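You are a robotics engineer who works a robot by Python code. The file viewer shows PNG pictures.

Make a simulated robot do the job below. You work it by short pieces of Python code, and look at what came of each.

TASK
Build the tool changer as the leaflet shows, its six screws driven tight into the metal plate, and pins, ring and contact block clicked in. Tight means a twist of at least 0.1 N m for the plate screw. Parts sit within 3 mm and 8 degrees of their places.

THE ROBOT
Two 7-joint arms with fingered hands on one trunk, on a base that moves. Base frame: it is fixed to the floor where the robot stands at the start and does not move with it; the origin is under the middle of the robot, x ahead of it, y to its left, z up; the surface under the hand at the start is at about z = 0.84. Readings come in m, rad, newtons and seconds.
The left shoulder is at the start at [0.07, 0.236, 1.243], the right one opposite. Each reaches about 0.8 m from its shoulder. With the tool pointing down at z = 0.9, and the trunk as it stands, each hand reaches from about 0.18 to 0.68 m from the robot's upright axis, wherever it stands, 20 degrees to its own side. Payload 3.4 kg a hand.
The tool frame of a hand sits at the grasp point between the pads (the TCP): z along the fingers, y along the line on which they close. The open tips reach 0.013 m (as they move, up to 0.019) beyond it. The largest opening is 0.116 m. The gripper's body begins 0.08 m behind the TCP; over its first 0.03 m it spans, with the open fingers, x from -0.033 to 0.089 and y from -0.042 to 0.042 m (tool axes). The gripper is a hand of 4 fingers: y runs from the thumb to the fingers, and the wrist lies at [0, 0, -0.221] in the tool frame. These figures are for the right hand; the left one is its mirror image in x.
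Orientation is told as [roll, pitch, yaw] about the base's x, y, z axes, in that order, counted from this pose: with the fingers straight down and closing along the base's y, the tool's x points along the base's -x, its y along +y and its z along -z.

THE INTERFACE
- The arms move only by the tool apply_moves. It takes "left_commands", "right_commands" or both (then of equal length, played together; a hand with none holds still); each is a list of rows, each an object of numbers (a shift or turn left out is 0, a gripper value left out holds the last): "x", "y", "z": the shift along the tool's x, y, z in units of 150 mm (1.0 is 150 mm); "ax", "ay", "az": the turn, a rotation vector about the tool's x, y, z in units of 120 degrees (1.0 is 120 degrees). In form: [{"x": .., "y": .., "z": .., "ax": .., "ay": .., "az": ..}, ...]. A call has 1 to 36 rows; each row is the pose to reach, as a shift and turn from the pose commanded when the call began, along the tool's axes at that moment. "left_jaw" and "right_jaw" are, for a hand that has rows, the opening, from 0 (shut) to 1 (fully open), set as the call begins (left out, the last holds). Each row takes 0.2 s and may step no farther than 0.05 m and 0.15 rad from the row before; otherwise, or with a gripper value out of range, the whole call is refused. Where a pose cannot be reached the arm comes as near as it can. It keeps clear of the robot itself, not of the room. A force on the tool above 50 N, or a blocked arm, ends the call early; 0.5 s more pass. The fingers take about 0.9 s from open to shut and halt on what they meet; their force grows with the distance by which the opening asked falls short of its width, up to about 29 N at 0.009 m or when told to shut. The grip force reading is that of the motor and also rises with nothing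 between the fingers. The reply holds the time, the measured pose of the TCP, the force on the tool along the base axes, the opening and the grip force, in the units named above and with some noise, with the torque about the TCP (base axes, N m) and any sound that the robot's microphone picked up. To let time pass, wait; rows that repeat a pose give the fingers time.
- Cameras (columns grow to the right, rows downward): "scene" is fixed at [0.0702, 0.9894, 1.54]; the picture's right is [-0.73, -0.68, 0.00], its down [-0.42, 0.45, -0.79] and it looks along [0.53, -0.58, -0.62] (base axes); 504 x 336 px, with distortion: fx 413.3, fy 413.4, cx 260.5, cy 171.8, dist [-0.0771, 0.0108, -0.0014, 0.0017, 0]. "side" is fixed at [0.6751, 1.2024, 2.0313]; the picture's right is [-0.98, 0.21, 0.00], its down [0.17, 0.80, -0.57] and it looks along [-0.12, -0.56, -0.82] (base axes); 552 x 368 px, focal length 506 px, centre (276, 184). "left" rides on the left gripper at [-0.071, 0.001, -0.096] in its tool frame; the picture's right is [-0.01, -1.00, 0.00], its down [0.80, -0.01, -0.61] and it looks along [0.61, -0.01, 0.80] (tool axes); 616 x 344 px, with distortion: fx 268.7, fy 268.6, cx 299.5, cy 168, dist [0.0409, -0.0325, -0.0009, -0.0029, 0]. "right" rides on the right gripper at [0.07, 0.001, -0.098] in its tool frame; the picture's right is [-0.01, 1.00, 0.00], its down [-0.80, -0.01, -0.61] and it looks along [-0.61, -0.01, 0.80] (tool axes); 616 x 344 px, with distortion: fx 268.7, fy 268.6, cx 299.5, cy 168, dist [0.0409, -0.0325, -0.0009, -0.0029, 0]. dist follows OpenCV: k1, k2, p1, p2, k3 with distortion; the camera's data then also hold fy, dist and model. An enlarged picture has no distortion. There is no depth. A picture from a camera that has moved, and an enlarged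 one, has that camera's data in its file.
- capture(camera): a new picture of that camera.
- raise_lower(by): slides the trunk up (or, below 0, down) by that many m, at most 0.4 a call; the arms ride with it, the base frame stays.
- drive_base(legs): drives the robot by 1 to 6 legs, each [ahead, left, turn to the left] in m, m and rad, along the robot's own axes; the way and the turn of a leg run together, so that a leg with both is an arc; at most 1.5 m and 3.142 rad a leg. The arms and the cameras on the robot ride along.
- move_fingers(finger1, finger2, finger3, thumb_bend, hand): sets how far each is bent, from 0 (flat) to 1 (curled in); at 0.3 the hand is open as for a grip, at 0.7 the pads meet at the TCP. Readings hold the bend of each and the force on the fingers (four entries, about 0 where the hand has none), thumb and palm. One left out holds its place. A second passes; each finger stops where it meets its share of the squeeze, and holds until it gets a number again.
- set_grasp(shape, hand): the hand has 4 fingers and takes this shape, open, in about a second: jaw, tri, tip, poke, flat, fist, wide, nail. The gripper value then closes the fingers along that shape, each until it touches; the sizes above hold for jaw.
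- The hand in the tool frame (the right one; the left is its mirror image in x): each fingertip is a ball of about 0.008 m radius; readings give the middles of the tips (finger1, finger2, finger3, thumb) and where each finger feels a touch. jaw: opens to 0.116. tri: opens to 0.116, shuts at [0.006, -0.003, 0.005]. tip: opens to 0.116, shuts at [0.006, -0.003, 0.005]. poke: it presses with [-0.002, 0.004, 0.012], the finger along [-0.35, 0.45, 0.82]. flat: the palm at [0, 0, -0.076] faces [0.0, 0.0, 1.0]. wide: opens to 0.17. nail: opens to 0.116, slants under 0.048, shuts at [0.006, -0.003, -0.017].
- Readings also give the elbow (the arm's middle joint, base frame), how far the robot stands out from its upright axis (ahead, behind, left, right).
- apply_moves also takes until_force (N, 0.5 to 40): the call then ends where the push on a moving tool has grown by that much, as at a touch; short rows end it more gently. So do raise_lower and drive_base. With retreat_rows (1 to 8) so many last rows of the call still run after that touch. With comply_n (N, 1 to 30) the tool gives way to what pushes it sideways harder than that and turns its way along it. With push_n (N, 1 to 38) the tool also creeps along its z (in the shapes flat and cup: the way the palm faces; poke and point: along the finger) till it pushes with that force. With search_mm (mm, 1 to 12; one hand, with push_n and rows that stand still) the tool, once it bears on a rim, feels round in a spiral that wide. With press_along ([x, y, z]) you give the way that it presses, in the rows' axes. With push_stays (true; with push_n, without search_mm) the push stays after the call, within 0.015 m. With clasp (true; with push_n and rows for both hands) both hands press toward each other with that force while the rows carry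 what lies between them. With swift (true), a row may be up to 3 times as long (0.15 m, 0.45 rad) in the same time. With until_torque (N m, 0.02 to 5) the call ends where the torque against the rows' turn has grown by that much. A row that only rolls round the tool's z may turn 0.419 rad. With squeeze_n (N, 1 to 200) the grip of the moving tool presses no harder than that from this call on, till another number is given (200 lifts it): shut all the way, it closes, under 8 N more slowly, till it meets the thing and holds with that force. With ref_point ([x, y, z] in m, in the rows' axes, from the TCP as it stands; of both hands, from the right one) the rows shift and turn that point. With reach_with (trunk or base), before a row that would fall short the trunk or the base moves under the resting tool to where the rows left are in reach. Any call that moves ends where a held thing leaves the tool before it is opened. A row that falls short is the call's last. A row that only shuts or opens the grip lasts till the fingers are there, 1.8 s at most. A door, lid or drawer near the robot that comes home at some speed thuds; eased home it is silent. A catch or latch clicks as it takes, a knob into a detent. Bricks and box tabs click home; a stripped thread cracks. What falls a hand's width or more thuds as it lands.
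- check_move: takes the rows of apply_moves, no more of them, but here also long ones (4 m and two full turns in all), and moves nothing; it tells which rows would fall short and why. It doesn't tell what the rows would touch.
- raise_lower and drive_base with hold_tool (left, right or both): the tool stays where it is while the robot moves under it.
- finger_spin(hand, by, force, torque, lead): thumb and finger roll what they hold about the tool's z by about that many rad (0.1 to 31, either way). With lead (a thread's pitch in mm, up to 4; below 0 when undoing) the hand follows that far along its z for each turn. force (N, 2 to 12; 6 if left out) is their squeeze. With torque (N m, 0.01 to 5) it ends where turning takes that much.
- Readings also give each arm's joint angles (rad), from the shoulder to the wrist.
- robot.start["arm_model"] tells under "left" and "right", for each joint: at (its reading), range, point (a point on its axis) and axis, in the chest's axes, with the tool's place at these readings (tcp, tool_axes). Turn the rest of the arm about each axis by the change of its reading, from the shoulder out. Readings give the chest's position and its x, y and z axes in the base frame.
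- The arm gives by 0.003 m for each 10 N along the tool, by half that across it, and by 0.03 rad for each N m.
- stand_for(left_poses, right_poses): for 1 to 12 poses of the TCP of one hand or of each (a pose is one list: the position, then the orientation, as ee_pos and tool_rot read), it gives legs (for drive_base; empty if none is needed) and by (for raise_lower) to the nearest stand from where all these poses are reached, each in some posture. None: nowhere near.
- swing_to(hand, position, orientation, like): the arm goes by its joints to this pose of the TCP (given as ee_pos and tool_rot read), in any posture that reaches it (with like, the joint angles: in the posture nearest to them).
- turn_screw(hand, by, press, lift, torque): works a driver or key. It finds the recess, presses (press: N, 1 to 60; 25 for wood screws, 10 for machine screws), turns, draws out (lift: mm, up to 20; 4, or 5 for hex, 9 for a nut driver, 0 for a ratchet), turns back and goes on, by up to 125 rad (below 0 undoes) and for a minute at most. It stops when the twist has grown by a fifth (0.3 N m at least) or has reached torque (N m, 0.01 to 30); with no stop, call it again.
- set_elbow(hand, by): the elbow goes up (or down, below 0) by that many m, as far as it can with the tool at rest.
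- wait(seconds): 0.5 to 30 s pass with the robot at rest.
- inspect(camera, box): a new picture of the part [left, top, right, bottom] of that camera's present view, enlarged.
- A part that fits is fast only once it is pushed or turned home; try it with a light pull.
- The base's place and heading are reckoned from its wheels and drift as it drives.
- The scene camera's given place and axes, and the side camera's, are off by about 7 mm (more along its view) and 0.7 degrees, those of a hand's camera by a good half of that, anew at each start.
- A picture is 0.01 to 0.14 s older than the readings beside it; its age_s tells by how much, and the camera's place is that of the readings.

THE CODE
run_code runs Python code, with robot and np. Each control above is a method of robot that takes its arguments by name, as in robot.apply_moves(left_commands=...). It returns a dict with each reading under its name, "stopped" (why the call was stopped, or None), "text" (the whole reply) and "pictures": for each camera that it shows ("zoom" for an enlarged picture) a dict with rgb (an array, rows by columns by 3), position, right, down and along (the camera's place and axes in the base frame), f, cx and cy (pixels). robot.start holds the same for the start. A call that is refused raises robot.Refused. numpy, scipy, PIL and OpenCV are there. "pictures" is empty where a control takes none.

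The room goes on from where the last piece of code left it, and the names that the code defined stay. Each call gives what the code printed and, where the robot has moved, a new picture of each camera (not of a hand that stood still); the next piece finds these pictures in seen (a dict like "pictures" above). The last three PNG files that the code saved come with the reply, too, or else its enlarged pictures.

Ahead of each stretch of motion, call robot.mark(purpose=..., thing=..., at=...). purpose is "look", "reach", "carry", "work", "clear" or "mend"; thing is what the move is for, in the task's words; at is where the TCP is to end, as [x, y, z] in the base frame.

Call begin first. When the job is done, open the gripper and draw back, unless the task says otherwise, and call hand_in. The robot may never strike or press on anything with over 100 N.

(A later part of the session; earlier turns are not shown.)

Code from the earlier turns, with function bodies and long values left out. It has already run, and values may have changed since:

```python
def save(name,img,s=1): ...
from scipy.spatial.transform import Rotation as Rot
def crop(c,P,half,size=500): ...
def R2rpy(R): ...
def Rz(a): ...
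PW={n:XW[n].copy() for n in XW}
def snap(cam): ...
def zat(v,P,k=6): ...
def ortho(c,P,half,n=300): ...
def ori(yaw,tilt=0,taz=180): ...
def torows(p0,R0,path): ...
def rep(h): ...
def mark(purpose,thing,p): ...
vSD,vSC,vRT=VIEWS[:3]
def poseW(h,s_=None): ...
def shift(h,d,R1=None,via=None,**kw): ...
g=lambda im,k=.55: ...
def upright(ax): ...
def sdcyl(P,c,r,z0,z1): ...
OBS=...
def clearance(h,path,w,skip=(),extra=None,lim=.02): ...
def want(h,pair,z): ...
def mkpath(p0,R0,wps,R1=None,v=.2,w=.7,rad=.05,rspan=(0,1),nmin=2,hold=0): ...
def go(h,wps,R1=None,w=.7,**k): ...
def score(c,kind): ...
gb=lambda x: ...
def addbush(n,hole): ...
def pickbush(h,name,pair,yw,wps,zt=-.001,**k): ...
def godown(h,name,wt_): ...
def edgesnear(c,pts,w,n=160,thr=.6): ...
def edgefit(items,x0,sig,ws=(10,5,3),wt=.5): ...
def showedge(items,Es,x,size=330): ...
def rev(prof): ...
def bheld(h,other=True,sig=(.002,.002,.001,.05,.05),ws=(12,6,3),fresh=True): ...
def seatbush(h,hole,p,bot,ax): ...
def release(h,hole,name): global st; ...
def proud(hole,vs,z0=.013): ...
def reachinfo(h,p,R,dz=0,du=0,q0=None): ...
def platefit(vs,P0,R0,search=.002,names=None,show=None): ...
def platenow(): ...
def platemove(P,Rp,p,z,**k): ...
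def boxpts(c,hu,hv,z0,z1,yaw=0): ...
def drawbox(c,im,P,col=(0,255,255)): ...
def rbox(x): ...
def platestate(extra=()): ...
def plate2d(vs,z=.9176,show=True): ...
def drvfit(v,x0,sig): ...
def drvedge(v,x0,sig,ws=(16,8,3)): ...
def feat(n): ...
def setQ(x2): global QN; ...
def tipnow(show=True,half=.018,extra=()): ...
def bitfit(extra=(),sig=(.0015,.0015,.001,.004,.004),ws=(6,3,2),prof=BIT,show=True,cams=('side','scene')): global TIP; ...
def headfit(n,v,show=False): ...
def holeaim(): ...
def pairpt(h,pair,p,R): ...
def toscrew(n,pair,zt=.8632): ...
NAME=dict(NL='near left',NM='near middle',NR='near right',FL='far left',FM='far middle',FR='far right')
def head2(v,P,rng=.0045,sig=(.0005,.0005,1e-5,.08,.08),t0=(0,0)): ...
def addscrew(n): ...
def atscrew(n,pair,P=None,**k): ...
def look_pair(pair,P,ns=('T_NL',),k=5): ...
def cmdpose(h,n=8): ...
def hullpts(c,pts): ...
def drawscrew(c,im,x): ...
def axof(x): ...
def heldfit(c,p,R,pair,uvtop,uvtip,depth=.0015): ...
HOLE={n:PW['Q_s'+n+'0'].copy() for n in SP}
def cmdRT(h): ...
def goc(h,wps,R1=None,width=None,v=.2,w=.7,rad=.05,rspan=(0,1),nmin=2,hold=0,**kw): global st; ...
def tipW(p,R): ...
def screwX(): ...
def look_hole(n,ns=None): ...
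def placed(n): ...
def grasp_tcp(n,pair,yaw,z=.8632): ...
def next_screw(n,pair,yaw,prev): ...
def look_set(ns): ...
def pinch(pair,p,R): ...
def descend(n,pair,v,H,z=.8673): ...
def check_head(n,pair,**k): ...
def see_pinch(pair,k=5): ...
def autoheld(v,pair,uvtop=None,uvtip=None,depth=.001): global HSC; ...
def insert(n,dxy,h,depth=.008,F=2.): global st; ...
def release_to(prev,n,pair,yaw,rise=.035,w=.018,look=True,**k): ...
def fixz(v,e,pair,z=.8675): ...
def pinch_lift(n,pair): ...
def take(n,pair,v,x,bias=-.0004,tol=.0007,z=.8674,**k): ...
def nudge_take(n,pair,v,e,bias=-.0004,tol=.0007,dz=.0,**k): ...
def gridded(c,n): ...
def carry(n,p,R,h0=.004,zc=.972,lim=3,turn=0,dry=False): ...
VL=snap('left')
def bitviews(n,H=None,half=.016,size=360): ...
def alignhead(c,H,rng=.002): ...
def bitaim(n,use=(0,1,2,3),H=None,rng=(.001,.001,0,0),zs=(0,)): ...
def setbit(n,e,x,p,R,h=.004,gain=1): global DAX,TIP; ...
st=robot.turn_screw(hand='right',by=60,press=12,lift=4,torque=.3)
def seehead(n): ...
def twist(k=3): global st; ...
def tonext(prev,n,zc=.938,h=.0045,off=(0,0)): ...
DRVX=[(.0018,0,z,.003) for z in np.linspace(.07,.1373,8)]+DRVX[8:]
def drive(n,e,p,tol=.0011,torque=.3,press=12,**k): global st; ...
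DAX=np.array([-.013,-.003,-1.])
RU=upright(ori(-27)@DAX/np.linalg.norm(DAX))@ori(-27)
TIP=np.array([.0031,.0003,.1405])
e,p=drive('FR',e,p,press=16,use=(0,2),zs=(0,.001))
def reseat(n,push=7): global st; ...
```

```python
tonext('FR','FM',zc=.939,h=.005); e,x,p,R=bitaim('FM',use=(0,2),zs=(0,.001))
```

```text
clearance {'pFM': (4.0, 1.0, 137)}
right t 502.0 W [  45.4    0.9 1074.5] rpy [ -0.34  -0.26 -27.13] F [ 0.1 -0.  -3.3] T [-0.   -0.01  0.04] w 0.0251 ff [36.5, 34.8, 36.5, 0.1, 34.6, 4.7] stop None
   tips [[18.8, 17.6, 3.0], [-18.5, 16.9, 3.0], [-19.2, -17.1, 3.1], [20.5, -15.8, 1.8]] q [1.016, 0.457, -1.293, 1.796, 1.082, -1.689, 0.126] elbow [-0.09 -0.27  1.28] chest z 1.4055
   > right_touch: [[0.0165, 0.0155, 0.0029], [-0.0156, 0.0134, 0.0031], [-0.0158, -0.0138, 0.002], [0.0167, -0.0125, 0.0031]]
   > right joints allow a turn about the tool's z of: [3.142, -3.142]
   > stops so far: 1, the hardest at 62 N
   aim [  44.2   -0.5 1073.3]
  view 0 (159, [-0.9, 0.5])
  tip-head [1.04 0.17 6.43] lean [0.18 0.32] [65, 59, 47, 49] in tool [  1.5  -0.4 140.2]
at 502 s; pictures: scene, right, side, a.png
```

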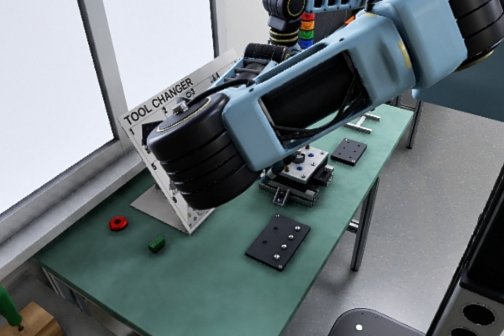

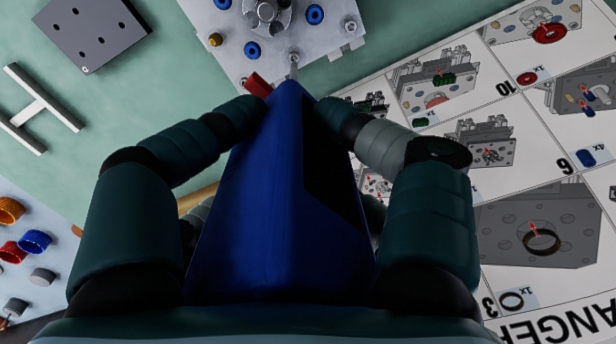

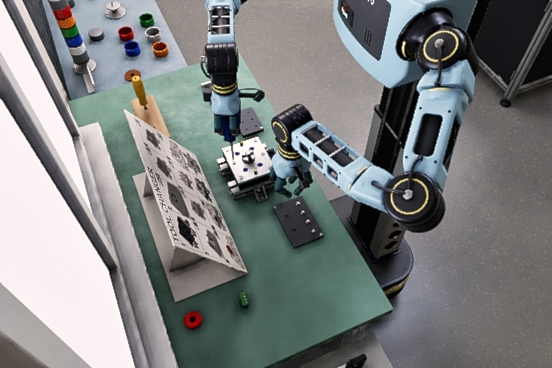

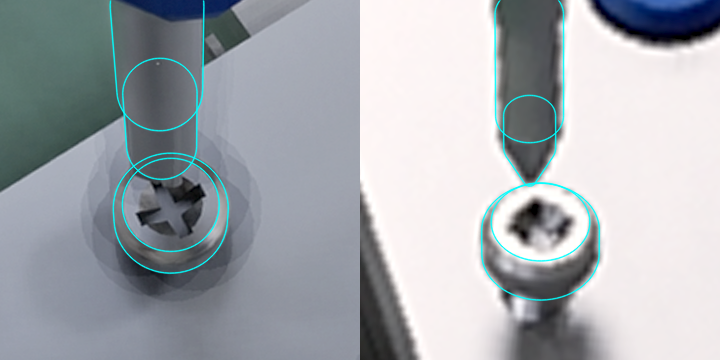

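```python
TIP=np.array([.0024,0,.1403])
def drive(n,e,p,tol=.0011,torque=.3,press=16,**k):
    global st
    if np.hypot(*e[:2])>tol:
        d=np.r_[-e[:2]*.7,0]; mark('reach','bit onto screw '+NAME[n],p+d); shift('right',d,None,v=.02,nmin=2); e,x,p,R=bitaim(n,**k)
        if np.hypot(*e[:2])>.0014: print('OFF'); return e,p
    mark('work','screw '+NAME[n],p+[0,0,-.013])
    st=robot.turn_screw(hand='right',by=60,press=press,lift=4,torque=torque); rep('right'); seehead(n); return None,None
e,p=drive('FM',e,p,use=(0,2),zs=(0,.001))
```

```text
right t 528.9 W [  42.2    1.4 1059.2] rpy [  0.06  -1.03 -25.86] F [ 0.1  1.  -4.9] T [ 0.11 -0.06  0.21] w 0.0251 ff [37.9, 34.8, 36.8, 0.0, 33.7, 4.9] stop the bit climbs out: the screw is home, or wants a harder push
   tips [[18.8, 17.6, 3.0], [-18.5, 16.9, 3.0], [-19.2, -17.1, 3.1], [20.5, -15.8, 1.8]] q [0.986, 0.466, -1.314, 1.801, 1.038, -1.658, 0.112] elbow [-0.09 -0.27  1.27] chest z 1.4049
   > right_touch: [[0.0157, 0.0152, 0.0036], [-0.0151, 0.0127, 0.0038], [-0.0163, -0.0139, 0.0024], [0.0175, -0.0137, 0.0018]]
   > stops so far: 1, the hardest at 62 N
   > turned: 0.0
at 529 s; pictures: scene, right, side, a.png
```

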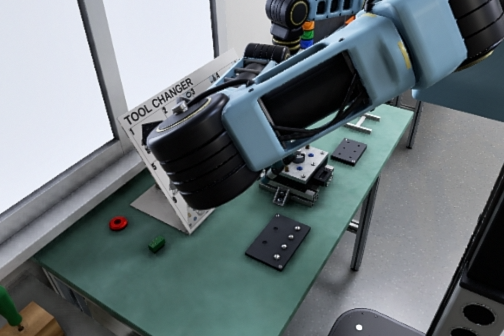

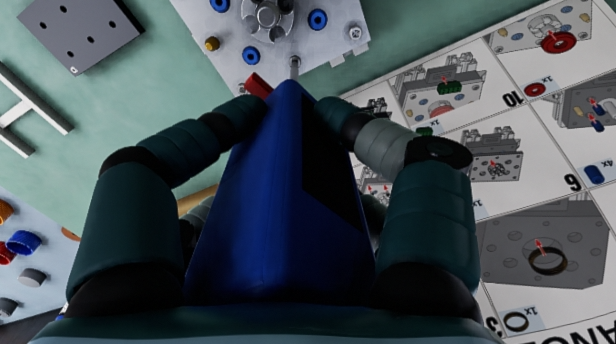

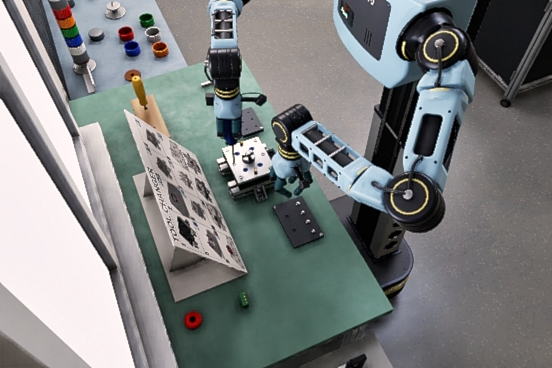

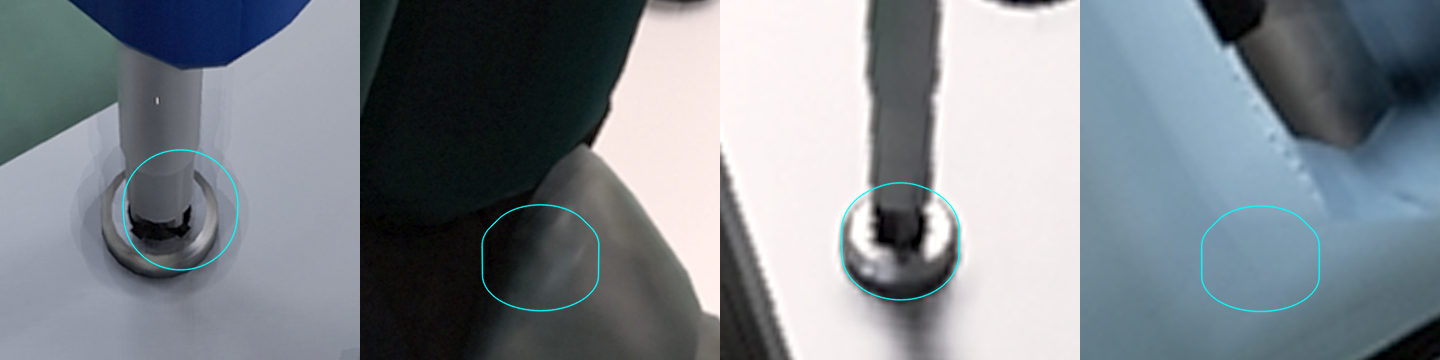

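```python
tonext('FM','FL',zc=.939,h=.005); e,x,p,R=bitaim('FL',use=(0,2),zs=(0,.001))
```

```text
clearance {'pFL': (3.8, 1.0, 137)}
right t 530.7 W [  41.9   56.5 1072.1] rpy [ -0.39  -0.83 -26.91] F [ 0.4  0.1 -3.2] T [0.01 0.05 0.02] w 0.0251 ff [36.5, 35.1, 36.5, 0.0, 34.8, 5.1] stop None
   tips [[18.8, 17.6, 3.0], [-18.5, 16.9, 3.0], [-19.2, -17.1, 3.1], [20.5, -15.8, 1.8]] q [1.026, 0.271, -1.318, 1.672, 1.037, -1.71, 0.182] elbow [-0.07 -0.23  1.27] chest z 1.4049
   > right_touch: [[0.0162, 0.015, 0.0033], [-0.0149, 0.0127, 0.0035], [-0.0158, -0.0139, 0.0025], [0.0172, -0.0124, 0.0016]]
   > right joints allow a turn about the tool's z of: [3.142, -3.316]
   > stops so far: 1, the hardest at 62 N
   aim [  43.7   54.1 1073.1]
  view 0 (158, [-0.0, 1.5])
  tip-head [-1.09 -0.69  2.81] lean [-0.18  0.24] [46, 56, 37, 70] in tool [  0.6  -1.9 141.5]
at 531 s; pictures: scene, right, side, a.png
```

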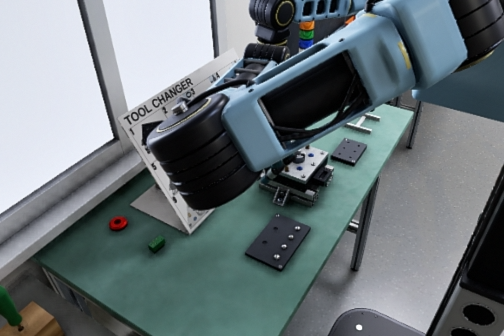

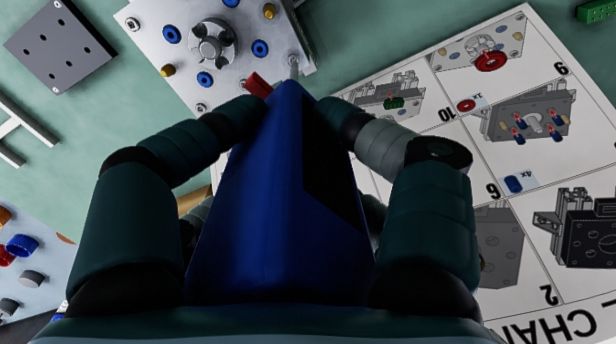

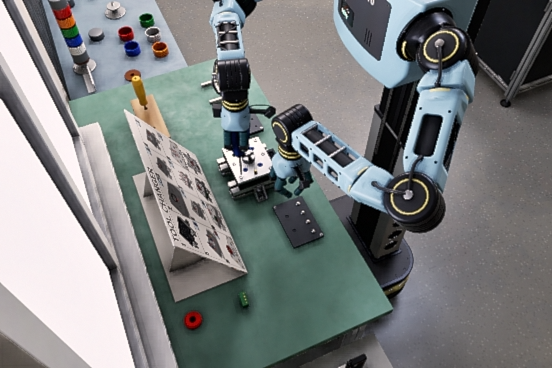

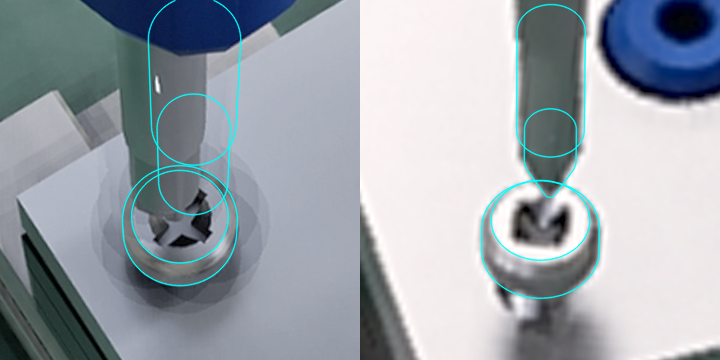

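```python
T0=TIP.copy(); TIP=np.array([.0012,.0004,.139]); e,x,p,R=bitaim('FL',use=(0,2),zs=(0,)); TIP=T0
```

```text
view 0 (158, [-0.0, 1.5])
  tip-head [-0.53  1.81  5.84] lean [-0.11  0.17] [58, 33, 47, 34] in tool [  1.2   0.5 138.4]
at 531 s; pictures: a.png
```

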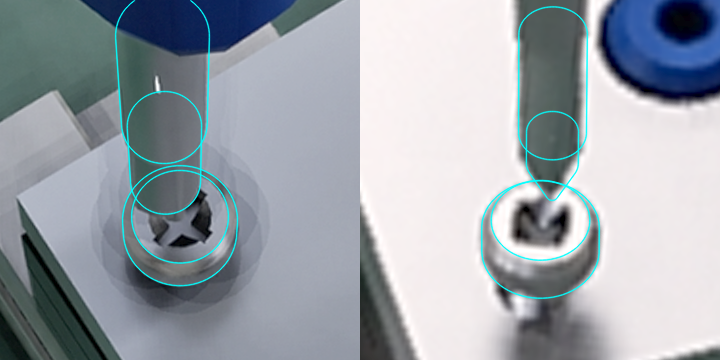

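```python
TIP=np.array([.0018,.0003,.1395])
e,p=drive('FL',e,p,use=(0,2),zs=(0,-.001))
```

```text
right t 531.4 W [  42.8   53.5 1072.4] rpy [ -0.24  -0.88 -26.84] F [-0.  -0.1 -2.6] T [-0.02  0.01  0.02] w 0.0251 ff [36.4, 35.1, 36.5, 0.0, 34.8, 5.1] stop None
   tips [[18.8, 17.6, 3.0], [-18.5, 16.9, 3.0], [-19.2, -17.1, 3.1], [20.5, -15.8, 1.8]] q [1.025, 0.279, -1.318, 1.677, 1.037, -1.707, 0.176] elbow [-0.07 -0.23  1.27] chest z 1.4049
   > right_touch: [[0.0162, 0.0151, 0.0032], [-0.0152, 0.0134, 0.0032], [-0.0166, -0.0146, 0.0037], [0.017, -0.0127, 0.0024]]
   > right joints allow a turn about the tool's z of: [3.142, -3.316]
   > stops so far: 1, the hardest at 62 N
  view 0 (149, [0.4, 0.4])
  tip-head [ 0.47 -0.3   4.44] lean [-0.25 -0.01] [69, 60, 46, 42] in tool [  1.7   1.  140.2]
right t 557.9 W [  43.9   55.2 1057.3] rpy [ -1.02  -0.87 -26.38] F [ 0.1  0.3 -4.2] T [0.01 0.02 0.11] w 0.0251 ff [37.1, 34.5, 37.2, 0.0, 34.5, 5.3] stop the bit climbs out: the screw is home, or wants a harder push
   tips [[18.8, 17.6, 3.0], [-18.5, 16.9, 3.0], [-19.2, -17.1, 3.1], [20.5, -15.8, 1.8]] q [1.007, 0.26, -1.333, 1.639, 1.016, -1.689, 0.157] elbow [-0.08 -0.22  1.27] chest z 1.4049
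   > right_touch: [[0.0158, 0.0149, 0.0026], [-0.015, 0.0125, 0.0032], [-0.0159, -0.0139, 0.003], [0.0168, -0.0132, 0.0022]]
   > stops so far: 1, the hardest at 62 N
   > turned: 0.0
at 558 s; pictures: scene, right, side, a.png
```

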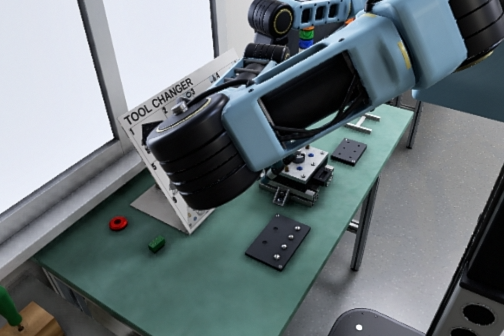

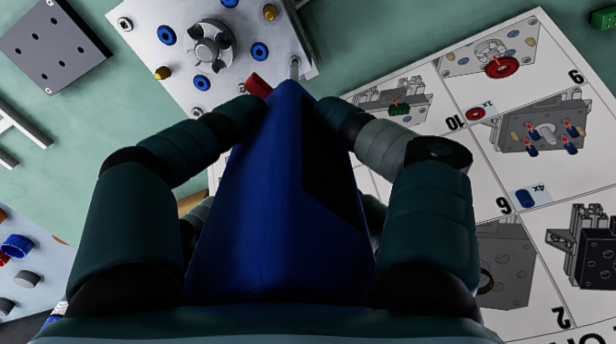

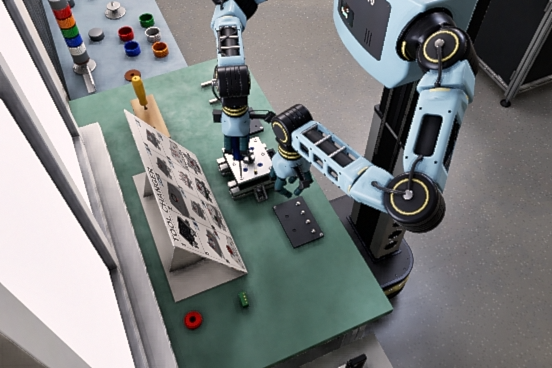

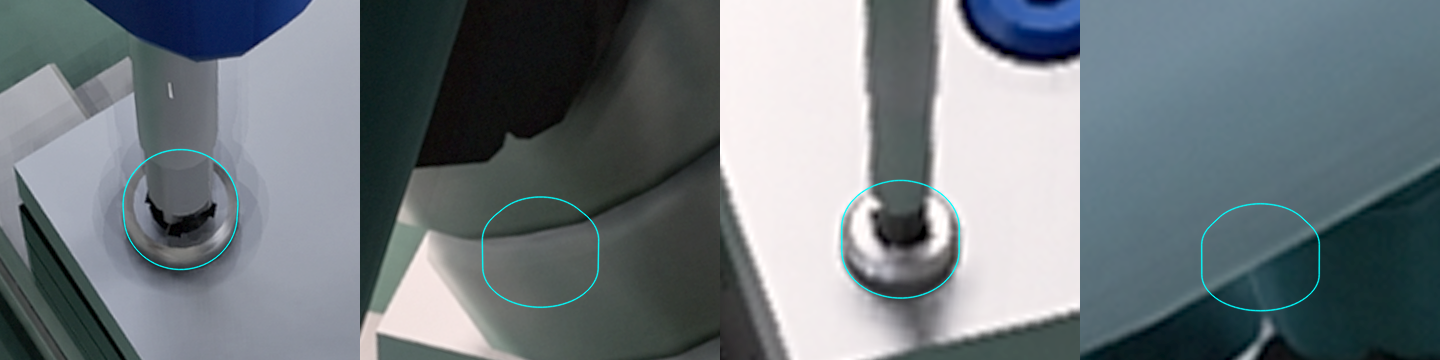

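```python
mark('work','screw far left',poseW('right')[0]-[0,0,.002])
st=robot.apply_moves(right_commands=[dict(x=0.)]*5,push_n=7); rep('right'); seehead('FL')
```

```text
right t 559.1 W [  43.2   55.8 1058.2] rpy [ -0.97  -1.06 -26.18] F [-1.6 -1.3 11.3] T [0.   0.01 0.5 ] w 0.025 ff [40.9, 34.6, 39.9, 0.0, 37.1, 12.5] stop None
   tips [[18.8, 17.6, 3.0], [-18.5, 16.9, 3.0], [-19.2, -17.1, 3.1], [20.5, -15.8, 1.8]] q [1.007, 0.258, -1.335, 1.637, 1.012, -1.689, 0.154] elbow [-0.08 -0.22  1.27] chest z 1.4048
   > left_mean force: [-0.14, -0.1, -0.19]
   > right_mean force: [0.07, -0.01, 3.43]
   > right_touch: [[0.0166, 0.015, 0.0028], [-0.0166, 0.0135, 0.0036], [-0.0149, -0.014, 0.0031], [0.0169, -0.0125, 0.0019]]
   > right joints allow a turn about the tool's z of: [3.142, -3.142]
   > stops so far: 1, the hardest at 62 N
at 560 s; pictures: scene, side, a.png
```

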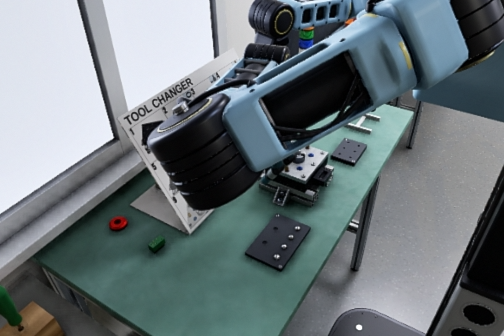

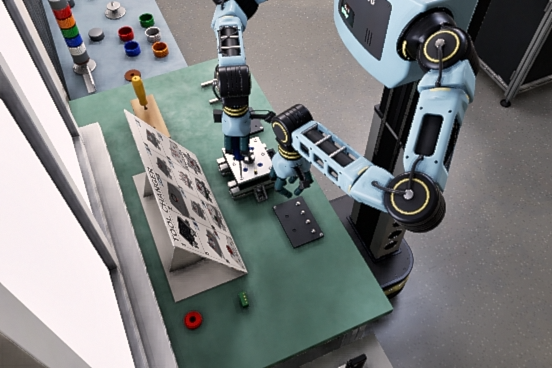

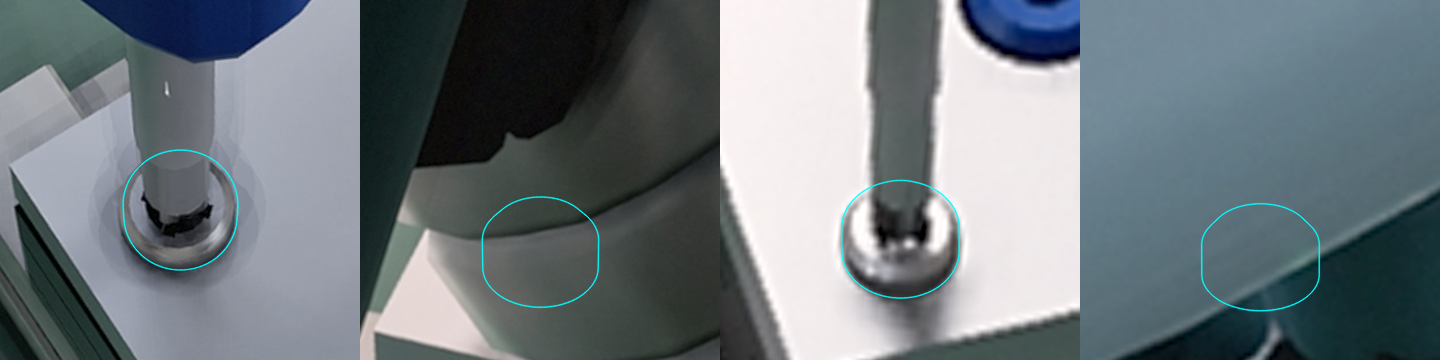

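```python
def tocheck(prev,n,zc,h=.003):
    OBS['p'+prev]=lambda P,n=prev:sdcyl(P,HOLE[n],.0055,.917,.9225)
    pc,Rc=cmdRT('right'); tg=np.r_[PW['B_s'+n][:2],.9222+h]-RU@TIP; e=(tg-pc)[:2]; e/=np.linalg.norm(e); zt=zc+TIP[2]
    wps=[np.r_[pc[:2],zt],np.r_[tg[:2],zt],tg]
    cl=clearance('right',[(pc,Rc)]+mkpath(pc,Rc,wps,RU,rad=.012,rspan=(.2,.9)),.02,('fixture','plate','p'+prev,'p'+n),np.array(DRVX),lim=.012)
    assert all(x[0]>2 for x in cl.values()),cl
    mark('reach','bit onto screw '+NAME[n],tg); goc('right',wps,RU,rad=.012,rspan=(.2,.9),v=.1)
TIP=np.array([.0019,.0005,.1402]); tocheck('FL','NL',.941)
print(st['text'].split('stops so far')[1])
e,x,p,R=bitaim('NL',H=np.r_[PW['B_sNL'][:2],.9222],use=(0,1,3))
```

```text
clearance {'pinL': (7.9, 0.46, 137)}
right t 571.0 W [ -44.4   54.9 1066.2] rpy [ -0.52  -0.75 -26.94] F [ 0.1  0.7 -3.9] T [0.01 0.03 0.02] w 0.025 ff [35.0, 34.6, 35.5, 0.0, 34.9, 5.1] stop None
   tips [[18.8, 17.6, 3.0], [-18.5, 16.9, 3.0], [-19.2, -17.1, 3.1], [20.5, -15.8, 1.8]] q [0.915, 0.332, -1.372, 1.974, 0.969, -1.777, 0.403] elbow [-0.1  -0.24  1.25] chest z 1.4048
   > right_touch: [[0.0148, 0.015, 0.0032], [-0.0161, 0.0131, 0.0035], [-0.015, -0.0135, 0.0035], [0.0172, -0.0125, 0.0018]]
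   > right joints allow a turn about the tool's z of: [2.793, -3.491]
   > stops so far: 1, the hardest at 62 N
   aim [ -42.9   53.8 1065.4]
: 1, the hardest at 62 N
  view 0 (155, [-0.3, 0.4])
  view 1 (213, [1.1, 2.0])
  tip-head [-1.18  0.5   3.92] lean [-0.14  0.4 ] [61, 65, 36, 54, 50, 47] in tool [  1.4   1.  140.1]
at 571 s; pictures: scene, right, side, a.png
```

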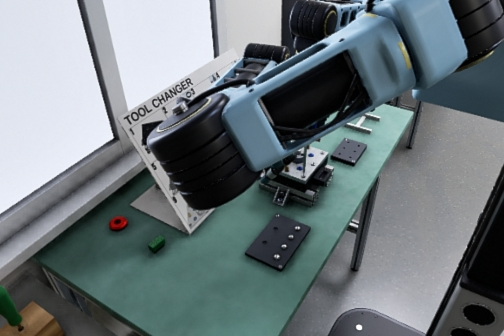

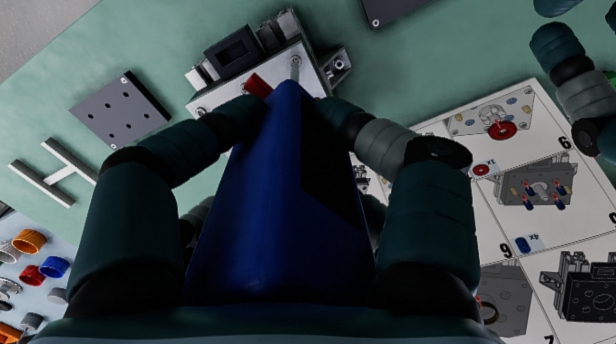

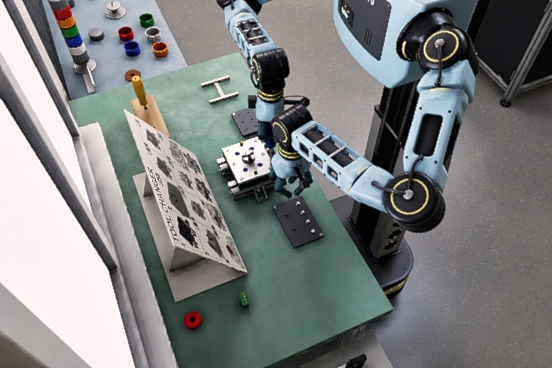

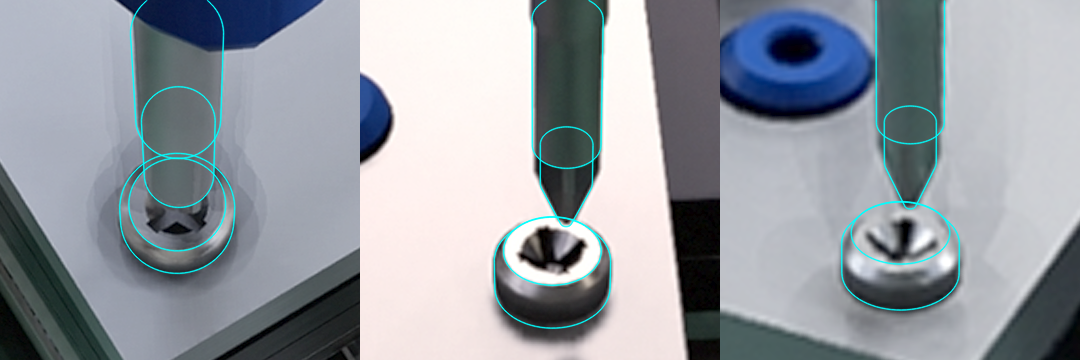

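```python
def crossimg(n,u):
    H=np.r_[PW['B_s'+n][:2],.9222]; c=zat(u,H,6); im=np.nan_to_num(ortho(c,H,.008,240)); return (255*(im/255.)**.8).astype(np.uint8)
def retighten(n,e,p,R,push=6,rows=8):
    global st
    d=np.r_[-e[:2]*.75,0]; mark('work','screw '+NAME[n],p+d-[0,0,.008])
    r1=torows(p,R,[(p+d,R)]*rows); r2=torows(p,R,[(p+[0,0,z],R) for z in(.003,.008,.010)])
    s1=robot.apply_moves(right_commands=r1,push_n=push); st=robot.apply_moves(right_commands=r2)
    print('  pushed: F',s1['right_force'],'T',s1['right_wrist_torque'],'z',s1['right_ee_pos'][2],s1['text'].split('stops so far')[1]); rep('right')
before=crossimg('NL',VL); retighten('NL',e,p,R); after=crossimg('NL',VL)
save('a.png',np.hstack([before,after]+[crossimg(n,vSD) for n in('FL','FM','FR','NR','NM')]))
```

```text
pushed: F [1.0, 0.7, 3.9] T [0.0, -0.08, 0.04] z 1.06 : 1, the hardest at 62 N
right t 573.8 W [ -42.6   52.6 1066.8] rpy [ -0.4   -0.7  -26.97] F [ 0.3 -0.6 -2.1] T [-0.    0.04 -0.02] w 0.025 ff [35.1, 34.9, 35.5, 0.1, 35.0, 4.9] stop None
   tips [[18.8, 17.6, 3.0], [-18.5, 16.9, 3.0], [-19.2, -17.1, 3.1], [20.5, -15.8, 1.8]] q [0.916, 0.335, -1.367, 1.976, 0.972, -1.778, 0.398] elbow [-0.09 -0.24  1.25] chest z 1.4048
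   > right_touch: [[0.0152, 0.0145, 0.003], [-0.017, 0.0129, 0.0029], [-0.0148, -0.0141, 0.0023], [0.0169, -0.0128, 0.0015]]
   > right joints allow a turn about the tool's z of: [2.793, -3.491]
   > stops so far: 1, the hardest at 62 N
at 574 s; pictures: scene, side, a.png
```

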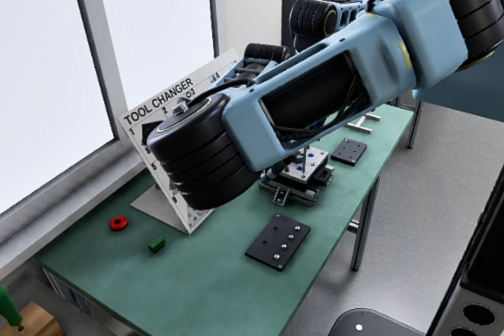

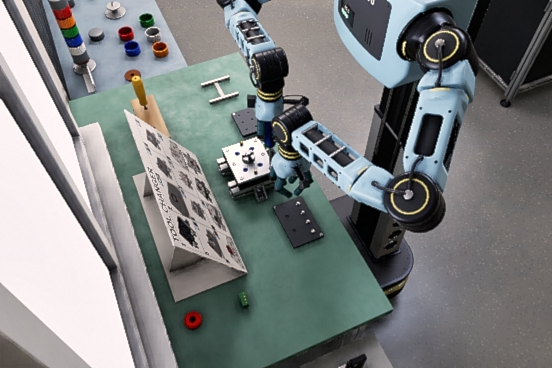

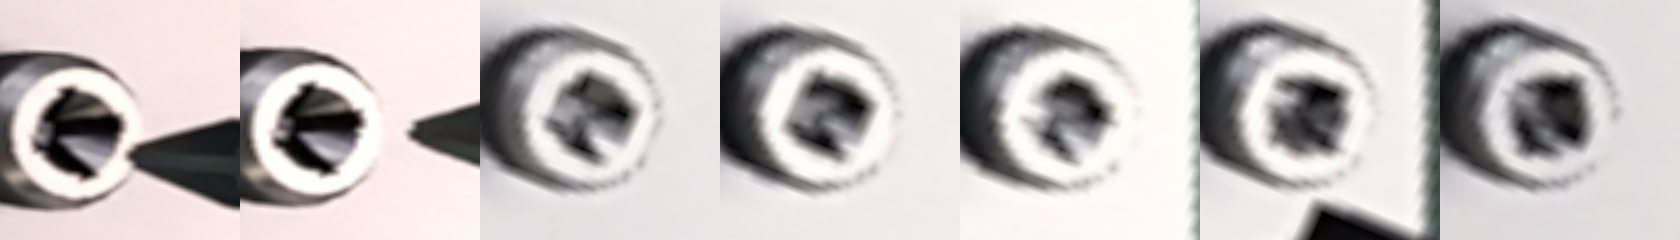

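```python
v=snap('right'); rows_=[]
for n in ('FL','FM','NL','NM'):
    H=np.r_[PW['B_s'+n][:2],.9222]; ims=[]
    for u in (v,VL,vSD,vSC):
        c=zat(u,H,6)
        ims.append(np.zeros((260,260,3),np.uint8) if c is None else g(crop(c,H-[0,0,.002],.009,260)['rgb'],.9))
    rows_.append(np.hstack(ims))
save('a.png',np.vstack(rows_))
```

```text
at 574 s; pictures: a.png
```

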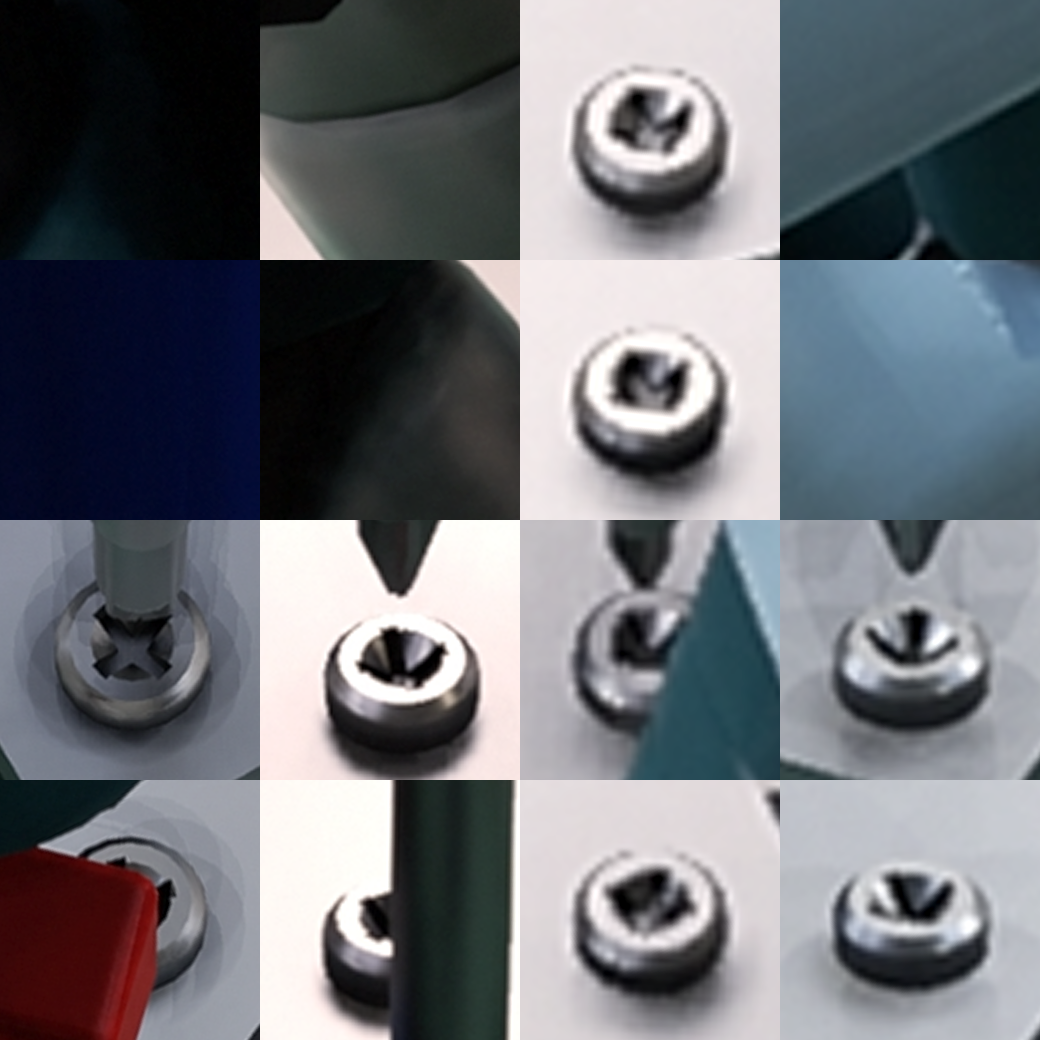

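```python
HN=np.r_[PW['B_sNL'][:2],.9222]; e,x,p,R=bitaim('NL',H=HN,use=(0,1,3))
if np.hypot(*e[:2])<.002:
    before=crossimg('NL',VL); mark('work','screw near left',p+[0,0,-.008])
    st=robot.turn_screw(hand='right',by=6,press=10,lift=4,torque=.2); rep('right')
    after=crossimg('NL',VL); v=snap('right'); save('b.png',np.hstack([before,after,crossimg('NL',v),crossimg('NL',vSC)]))
```

```text
view 0 (138, [0.1, -0.2])
  view 1 (225, [0.8, 2.0])
  tip-head [ 0.36 -0.81  4.81] lean [-0.4   0.18] [56, 49, 29, 55, 9, 43] in tool [  1.9   1.5 139.7]
right t 600.2 W [ -42.2   55.3 1057.2] rpy [ -1.11  -0.67 -26.61] F [ 0.5  0.2 -5.8] T [ 0.05 -0.06  0.  ] w 0.025 ff [36.5, 35.1, 36.4, 0.1, 34.7, 4.7] stop the bit climbs out: the screw is home, or wants a harder push
   tips [[18.8, 17.6, 3.0], [-18.5, 17.4, 4.4], [-19.2, -17.1, 3.1], [20.5, -15.8, 1.8]] q [0.906, 0.323, -1.381, 1.948, 0.958, -1.77, 0.384] elbow [-0.09 -0.24  1.24] chest z 1.4067
   > right_touch: [[0.0142, 0.0153, 0.0026], [-0.0162, 0.0133, 0.0038], [-0.0155, -0.0146, 0.0033], [0.0171, -0.0131, 0.0013]]
   > stops so far: 1, the hardest at 62 N
   > turned: 0.0
at 600 s; pictures: scene, right, side, a.png, b.png
```

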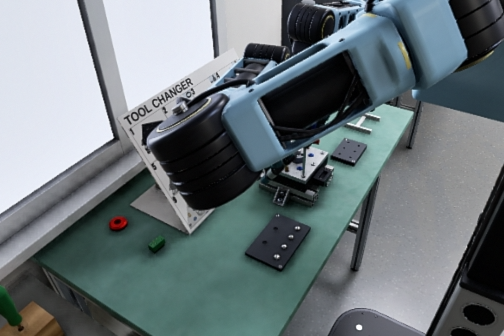

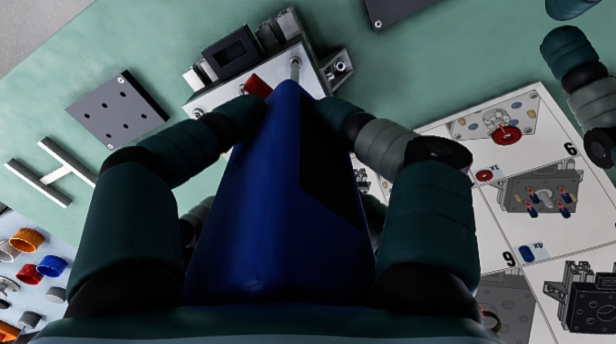

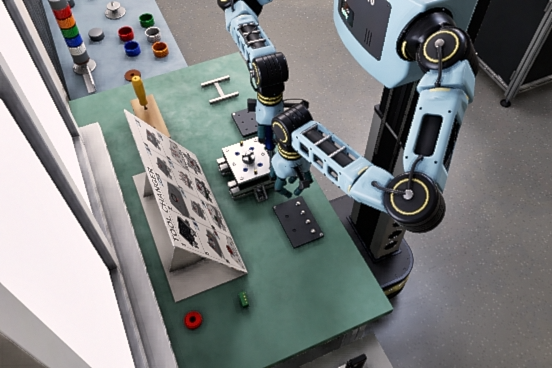

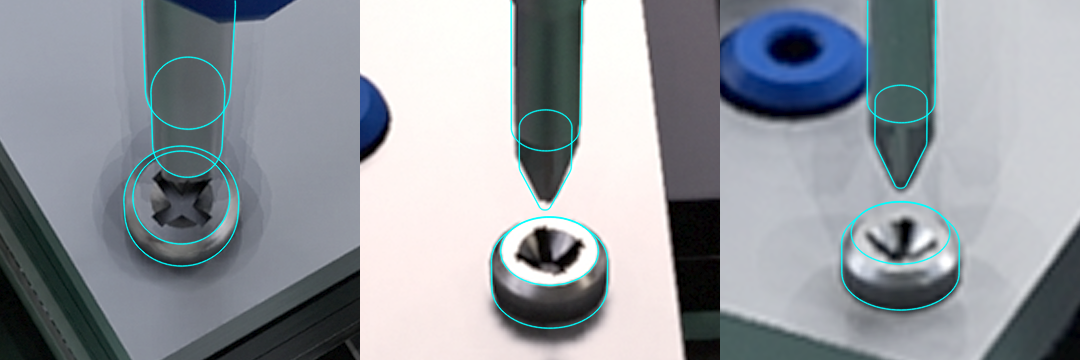

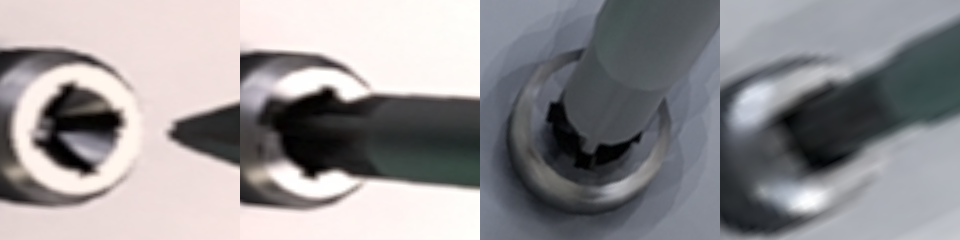

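```python
def tocheck(prev,n,zc,yaw,h=.003):
    global RU
    RU=upright(ori(yaw)@DAX/np.linalg.norm(DAX))@ori(yaw)
    pc,Rc=poseW('right'); tg=np.r_[PW['B_s'+n][:2],.9222+h]-RU@TIP; zt=zc+TIP[2]
    wps=[np.r_[pc[:2],zt],np.r_[tg[:2],zt],tg]
    cl=clearance('right',[(pc,Rc)]+mkpath(pc,Rc,wps,RU,rad=.012,rspan=(.2,.9)),.02,('fixture','plate','p'+prev,'p'+n),np.array(DRVX),lim=.012)
    assert all(x[0]>2 for x in cl.values()),cl
    mark('reach','bit onto screw '+NAME[n],tg); go('right',wps,RU,rad=.012,rspan=(.2,.9),v=.1)
TIP=np.array([.0018,.0009,.140]); DAX=np.array([-.011,-.005,-1.]); tocheck('NL','NM',.932,-46)
HN=np.r_[PW['B_sNM'][:2],.9222]; e,x,p,R=bitaim('NM',H=HN,use=(0,1,3))
v=snap('right'); save('b.png',np.hstack([crossimg('NM',VL),crossimg('NM',v),crossimg('NM',vSC),crossimg('NL',VL),crossimg('NL',v)]))
```

```text
clearance {}
right t 601.8 W [ -43.5   -1.  1068.5] rpy [ -0.26  -0.65 -45.62] F [-0.2 -0.5 -3.6] T [-0.03  0.02 -0.02] w 0.025 ff [36.2, 35.0, 36.3, 0.1, 35.3, 4.9] stop None
   tips [[18.8, 17.6, 3.0], [-18.5, 17.4, 4.4], [-19.2, -17.1, 3.1], [20.5, -15.8, 1.8]] q [0.892, 0.536, -1.328, 2.115, 0.997, -1.756, 0.667] elbow [-0.11 -0.29  1.26] chest z 1.4064
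   > right_touch: [[0.0143, 0.016, 0.0033], [-0.0161, 0.0139, 0.0037], [-0.015, -0.0137, 0.0032], [0.0173, -0.0129, 0.0023]]
   > right joints allow a turn about the tool's z of: [2.443, -3.84]
   > stops so far: 1, the hardest at 62 N
  view 0 (147, [-0.1, 0.7])
  view 1 (153, [0.9, 2.0])
  tip-head [-0.02 -0.62  6.49] lean [-0.25 -0.4 ] [32, 74, 38, 34, 51, 61] in tool [  1.5   1.3 139.8]
at 602 s; pictures: scene, right, side, a.png, b.png
```

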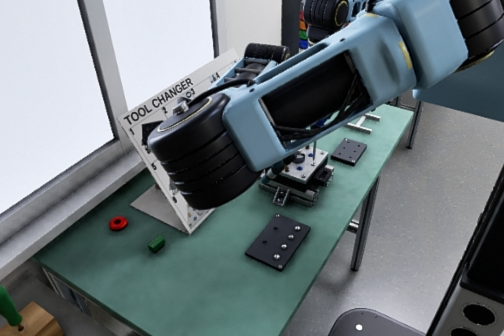

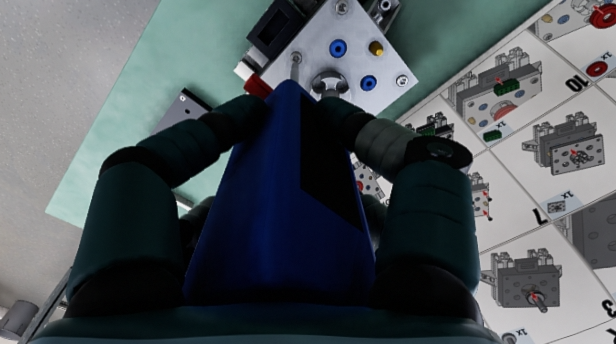

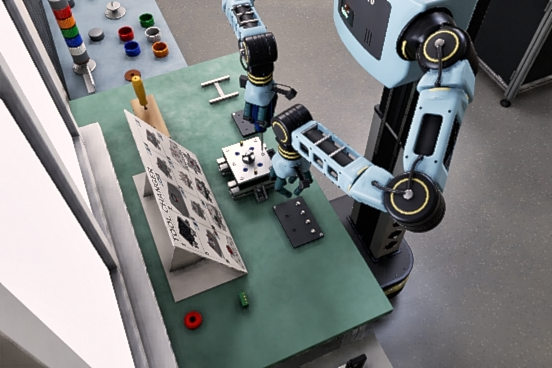

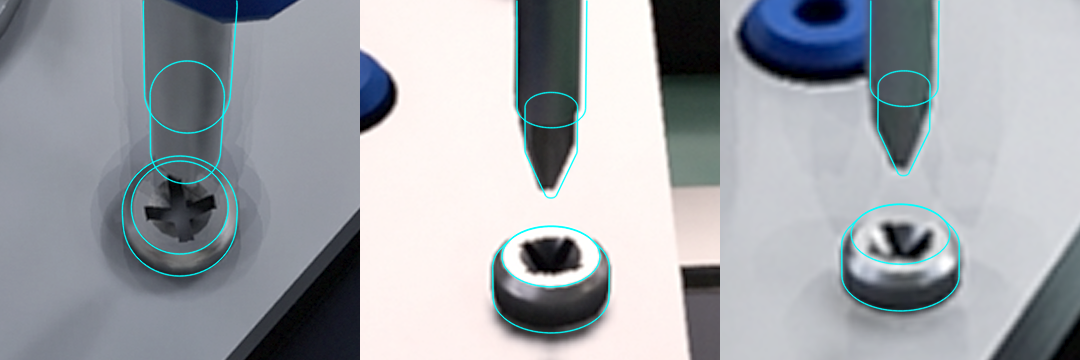

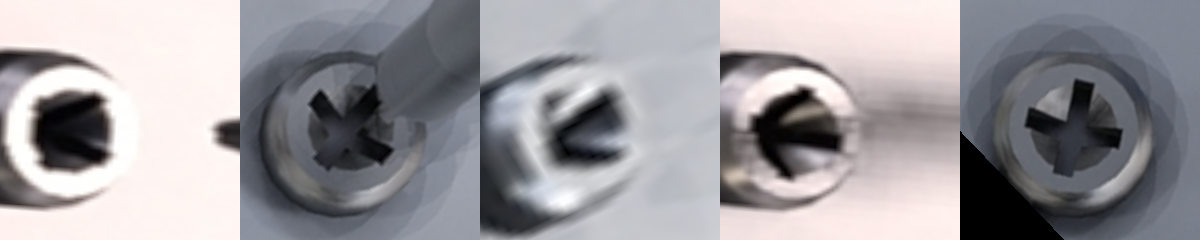

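```python
def handtwist(n,e,p,R,turn=26,lim=.14):
    global st
    d=np.r_[-e[:2]*.75,0]; t=p+R@TIP+d; mark('work','screw '+NAME[n],p+d-[0,0,e[2]+.004])
    path=[(p+d,R)]*5+[(t-Rz(-a)@R@TIP,Rz(-a)@R) for a in np.arange(2,turn+.1,2)]
    s1=robot.apply_moves(right_commands=torows(p,R,path),push_n=5,until_torque=lim); s2=robot.wait(seconds=.5)
    st=robot.apply_moves(right_commands=torows(p,R,[(p+[0,0,z],R) for z in(.003,.008,.010)]))
    for s_ in(s1,s2): print('  F',s_['right_force'],'T',s_['right_wrist_torque'],'z',s_['right_ee_pos'][2],'yaw',round(np.degrees(s_['right_tool_rot'][2]),1),s_['text'].split('stops so far')[1])
    rep('right')
print(round(np.degrees(st['right_tool_rot'][2]),1))
before=crossimg('NM',v); handtwist('NM',e,p,R); v=snap('right'); save('a.png',np.hstack([before,crossimg('NM',v),crossimg('NM',VL)]))
```

```text
-33.3
  F [-1.5, 0.4, -0.3] T [0.01, 0.04, 0.17] z 1.0576 yaw -44.1 : 1, the hardest at 62 N
stopped in row 12 (right hand): the torque grew by the amount asked; the commanded pose is now the measured one
  F [0.2, 0.4, -1.5] T [0.06, 0.01, 0.15] z 1.0577 yaw -44.1 : 1, the hardest at 62 N
right t 606.2 W [ -42.3   -0.2 1069.1] rpy [ -0.58  -0.46 -56.73] F [ 0.1 -0.3 -4.1] T [ 0.02 -0.    0.01] w 0.0248 ff [35.7, 34.9, 35.4, 0.0, 35.1, 4.7] stop None
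   tips [[18.8, 17.6, 3.0], [-18.5, 17.4, 4.4], [-19.2, -17.1, 3.1], [20.5, -15.8, 1.8]] q [0.859, 0.527, -1.292, 2.103, 0.988, -1.782, 0.834] elbow [-0.11 -0.29  1.25] chest z 1.406
   > right_touch: [[0.0143, 0.0154, 0.0025], [-0.0164, 0.0148, 0.0043], [-0.0146, -0.0139, 0.0031], [0.0174, -0.0124, 0.0023]]
   > right joints allow a turn about the tool's z of: [2.269, -4.014]
   > stops so far: 1, the hardest at 62 N
at 606 s; pictures: scene, right, side, a.png
```

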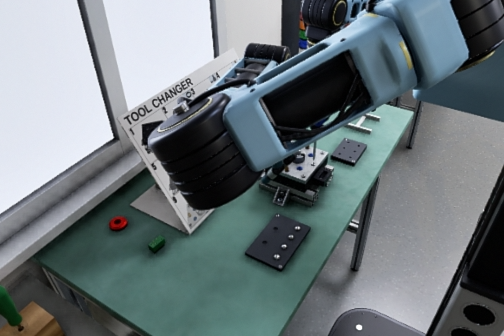

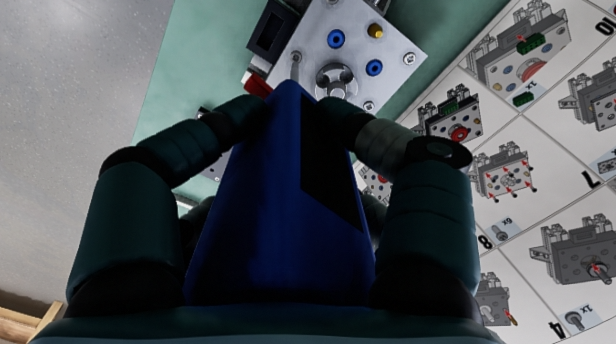

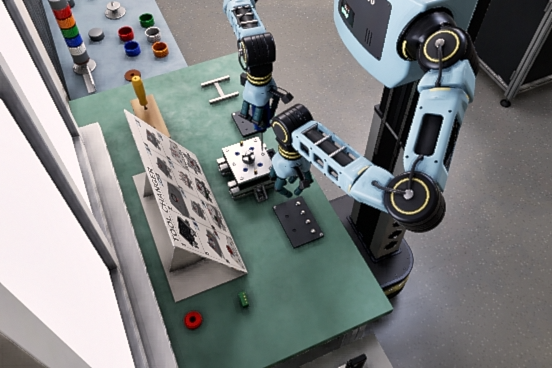

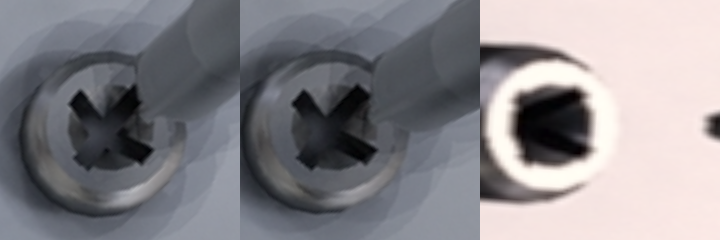

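```python
tocheck('NM','FL',.957,5)
HN=np.r_[PW['B_sFL'][:2],.9222]; e,x,p,R=bitaim('FL',H=HN,use=(0,2),zs=(0,-.001))
v=snap('right'); before=crossimg('FL',v); save('b.png',before)
```

```text
clearance {}
right t 609.2 W [  43.1   54.3 1063.3] rpy [-0.72 -0.34  5.59] F [ 0.1  0.6 -3.9] T [0.01 0.01 0.02] w 0.0248 ff [35.4, 34.9, 35.1, 0.1, 35.1, 4.2] stop None
   tips [[18.8, 17.6, 3.0], [-18.5, 17.4, 4.4], [-19.2, -17.1, 3.1], [20.5, -15.8, 1.8]] q [1.108, 0.295, -1.435, 1.662, 1.115, -1.611, -0.353] elbow [-0.06 -0.23  1.29] chest z 1.4052
   > right_touch: [[0.0149, 0.0148, 0.004], [-0.0168, 0.0136, 0.0049], [-0.0151, -0.0135, 0.0025], [0.0172, -0.0131, 0.0021]]
   > right joints allow a turn about the tool's z of: [3.665, -2.618]
   > stops so far: 1, the hardest at 62 N
  view 0 (148, [-0.4, 0.4])
  tip-head [-0.53 -0.74  0.94] lean [-0.11  0.31] [41, 63, 61, 58] in tool [  1.6   0.7 140.1]
at 609 s; pictures: scene, right, side, a.png, b.png
```

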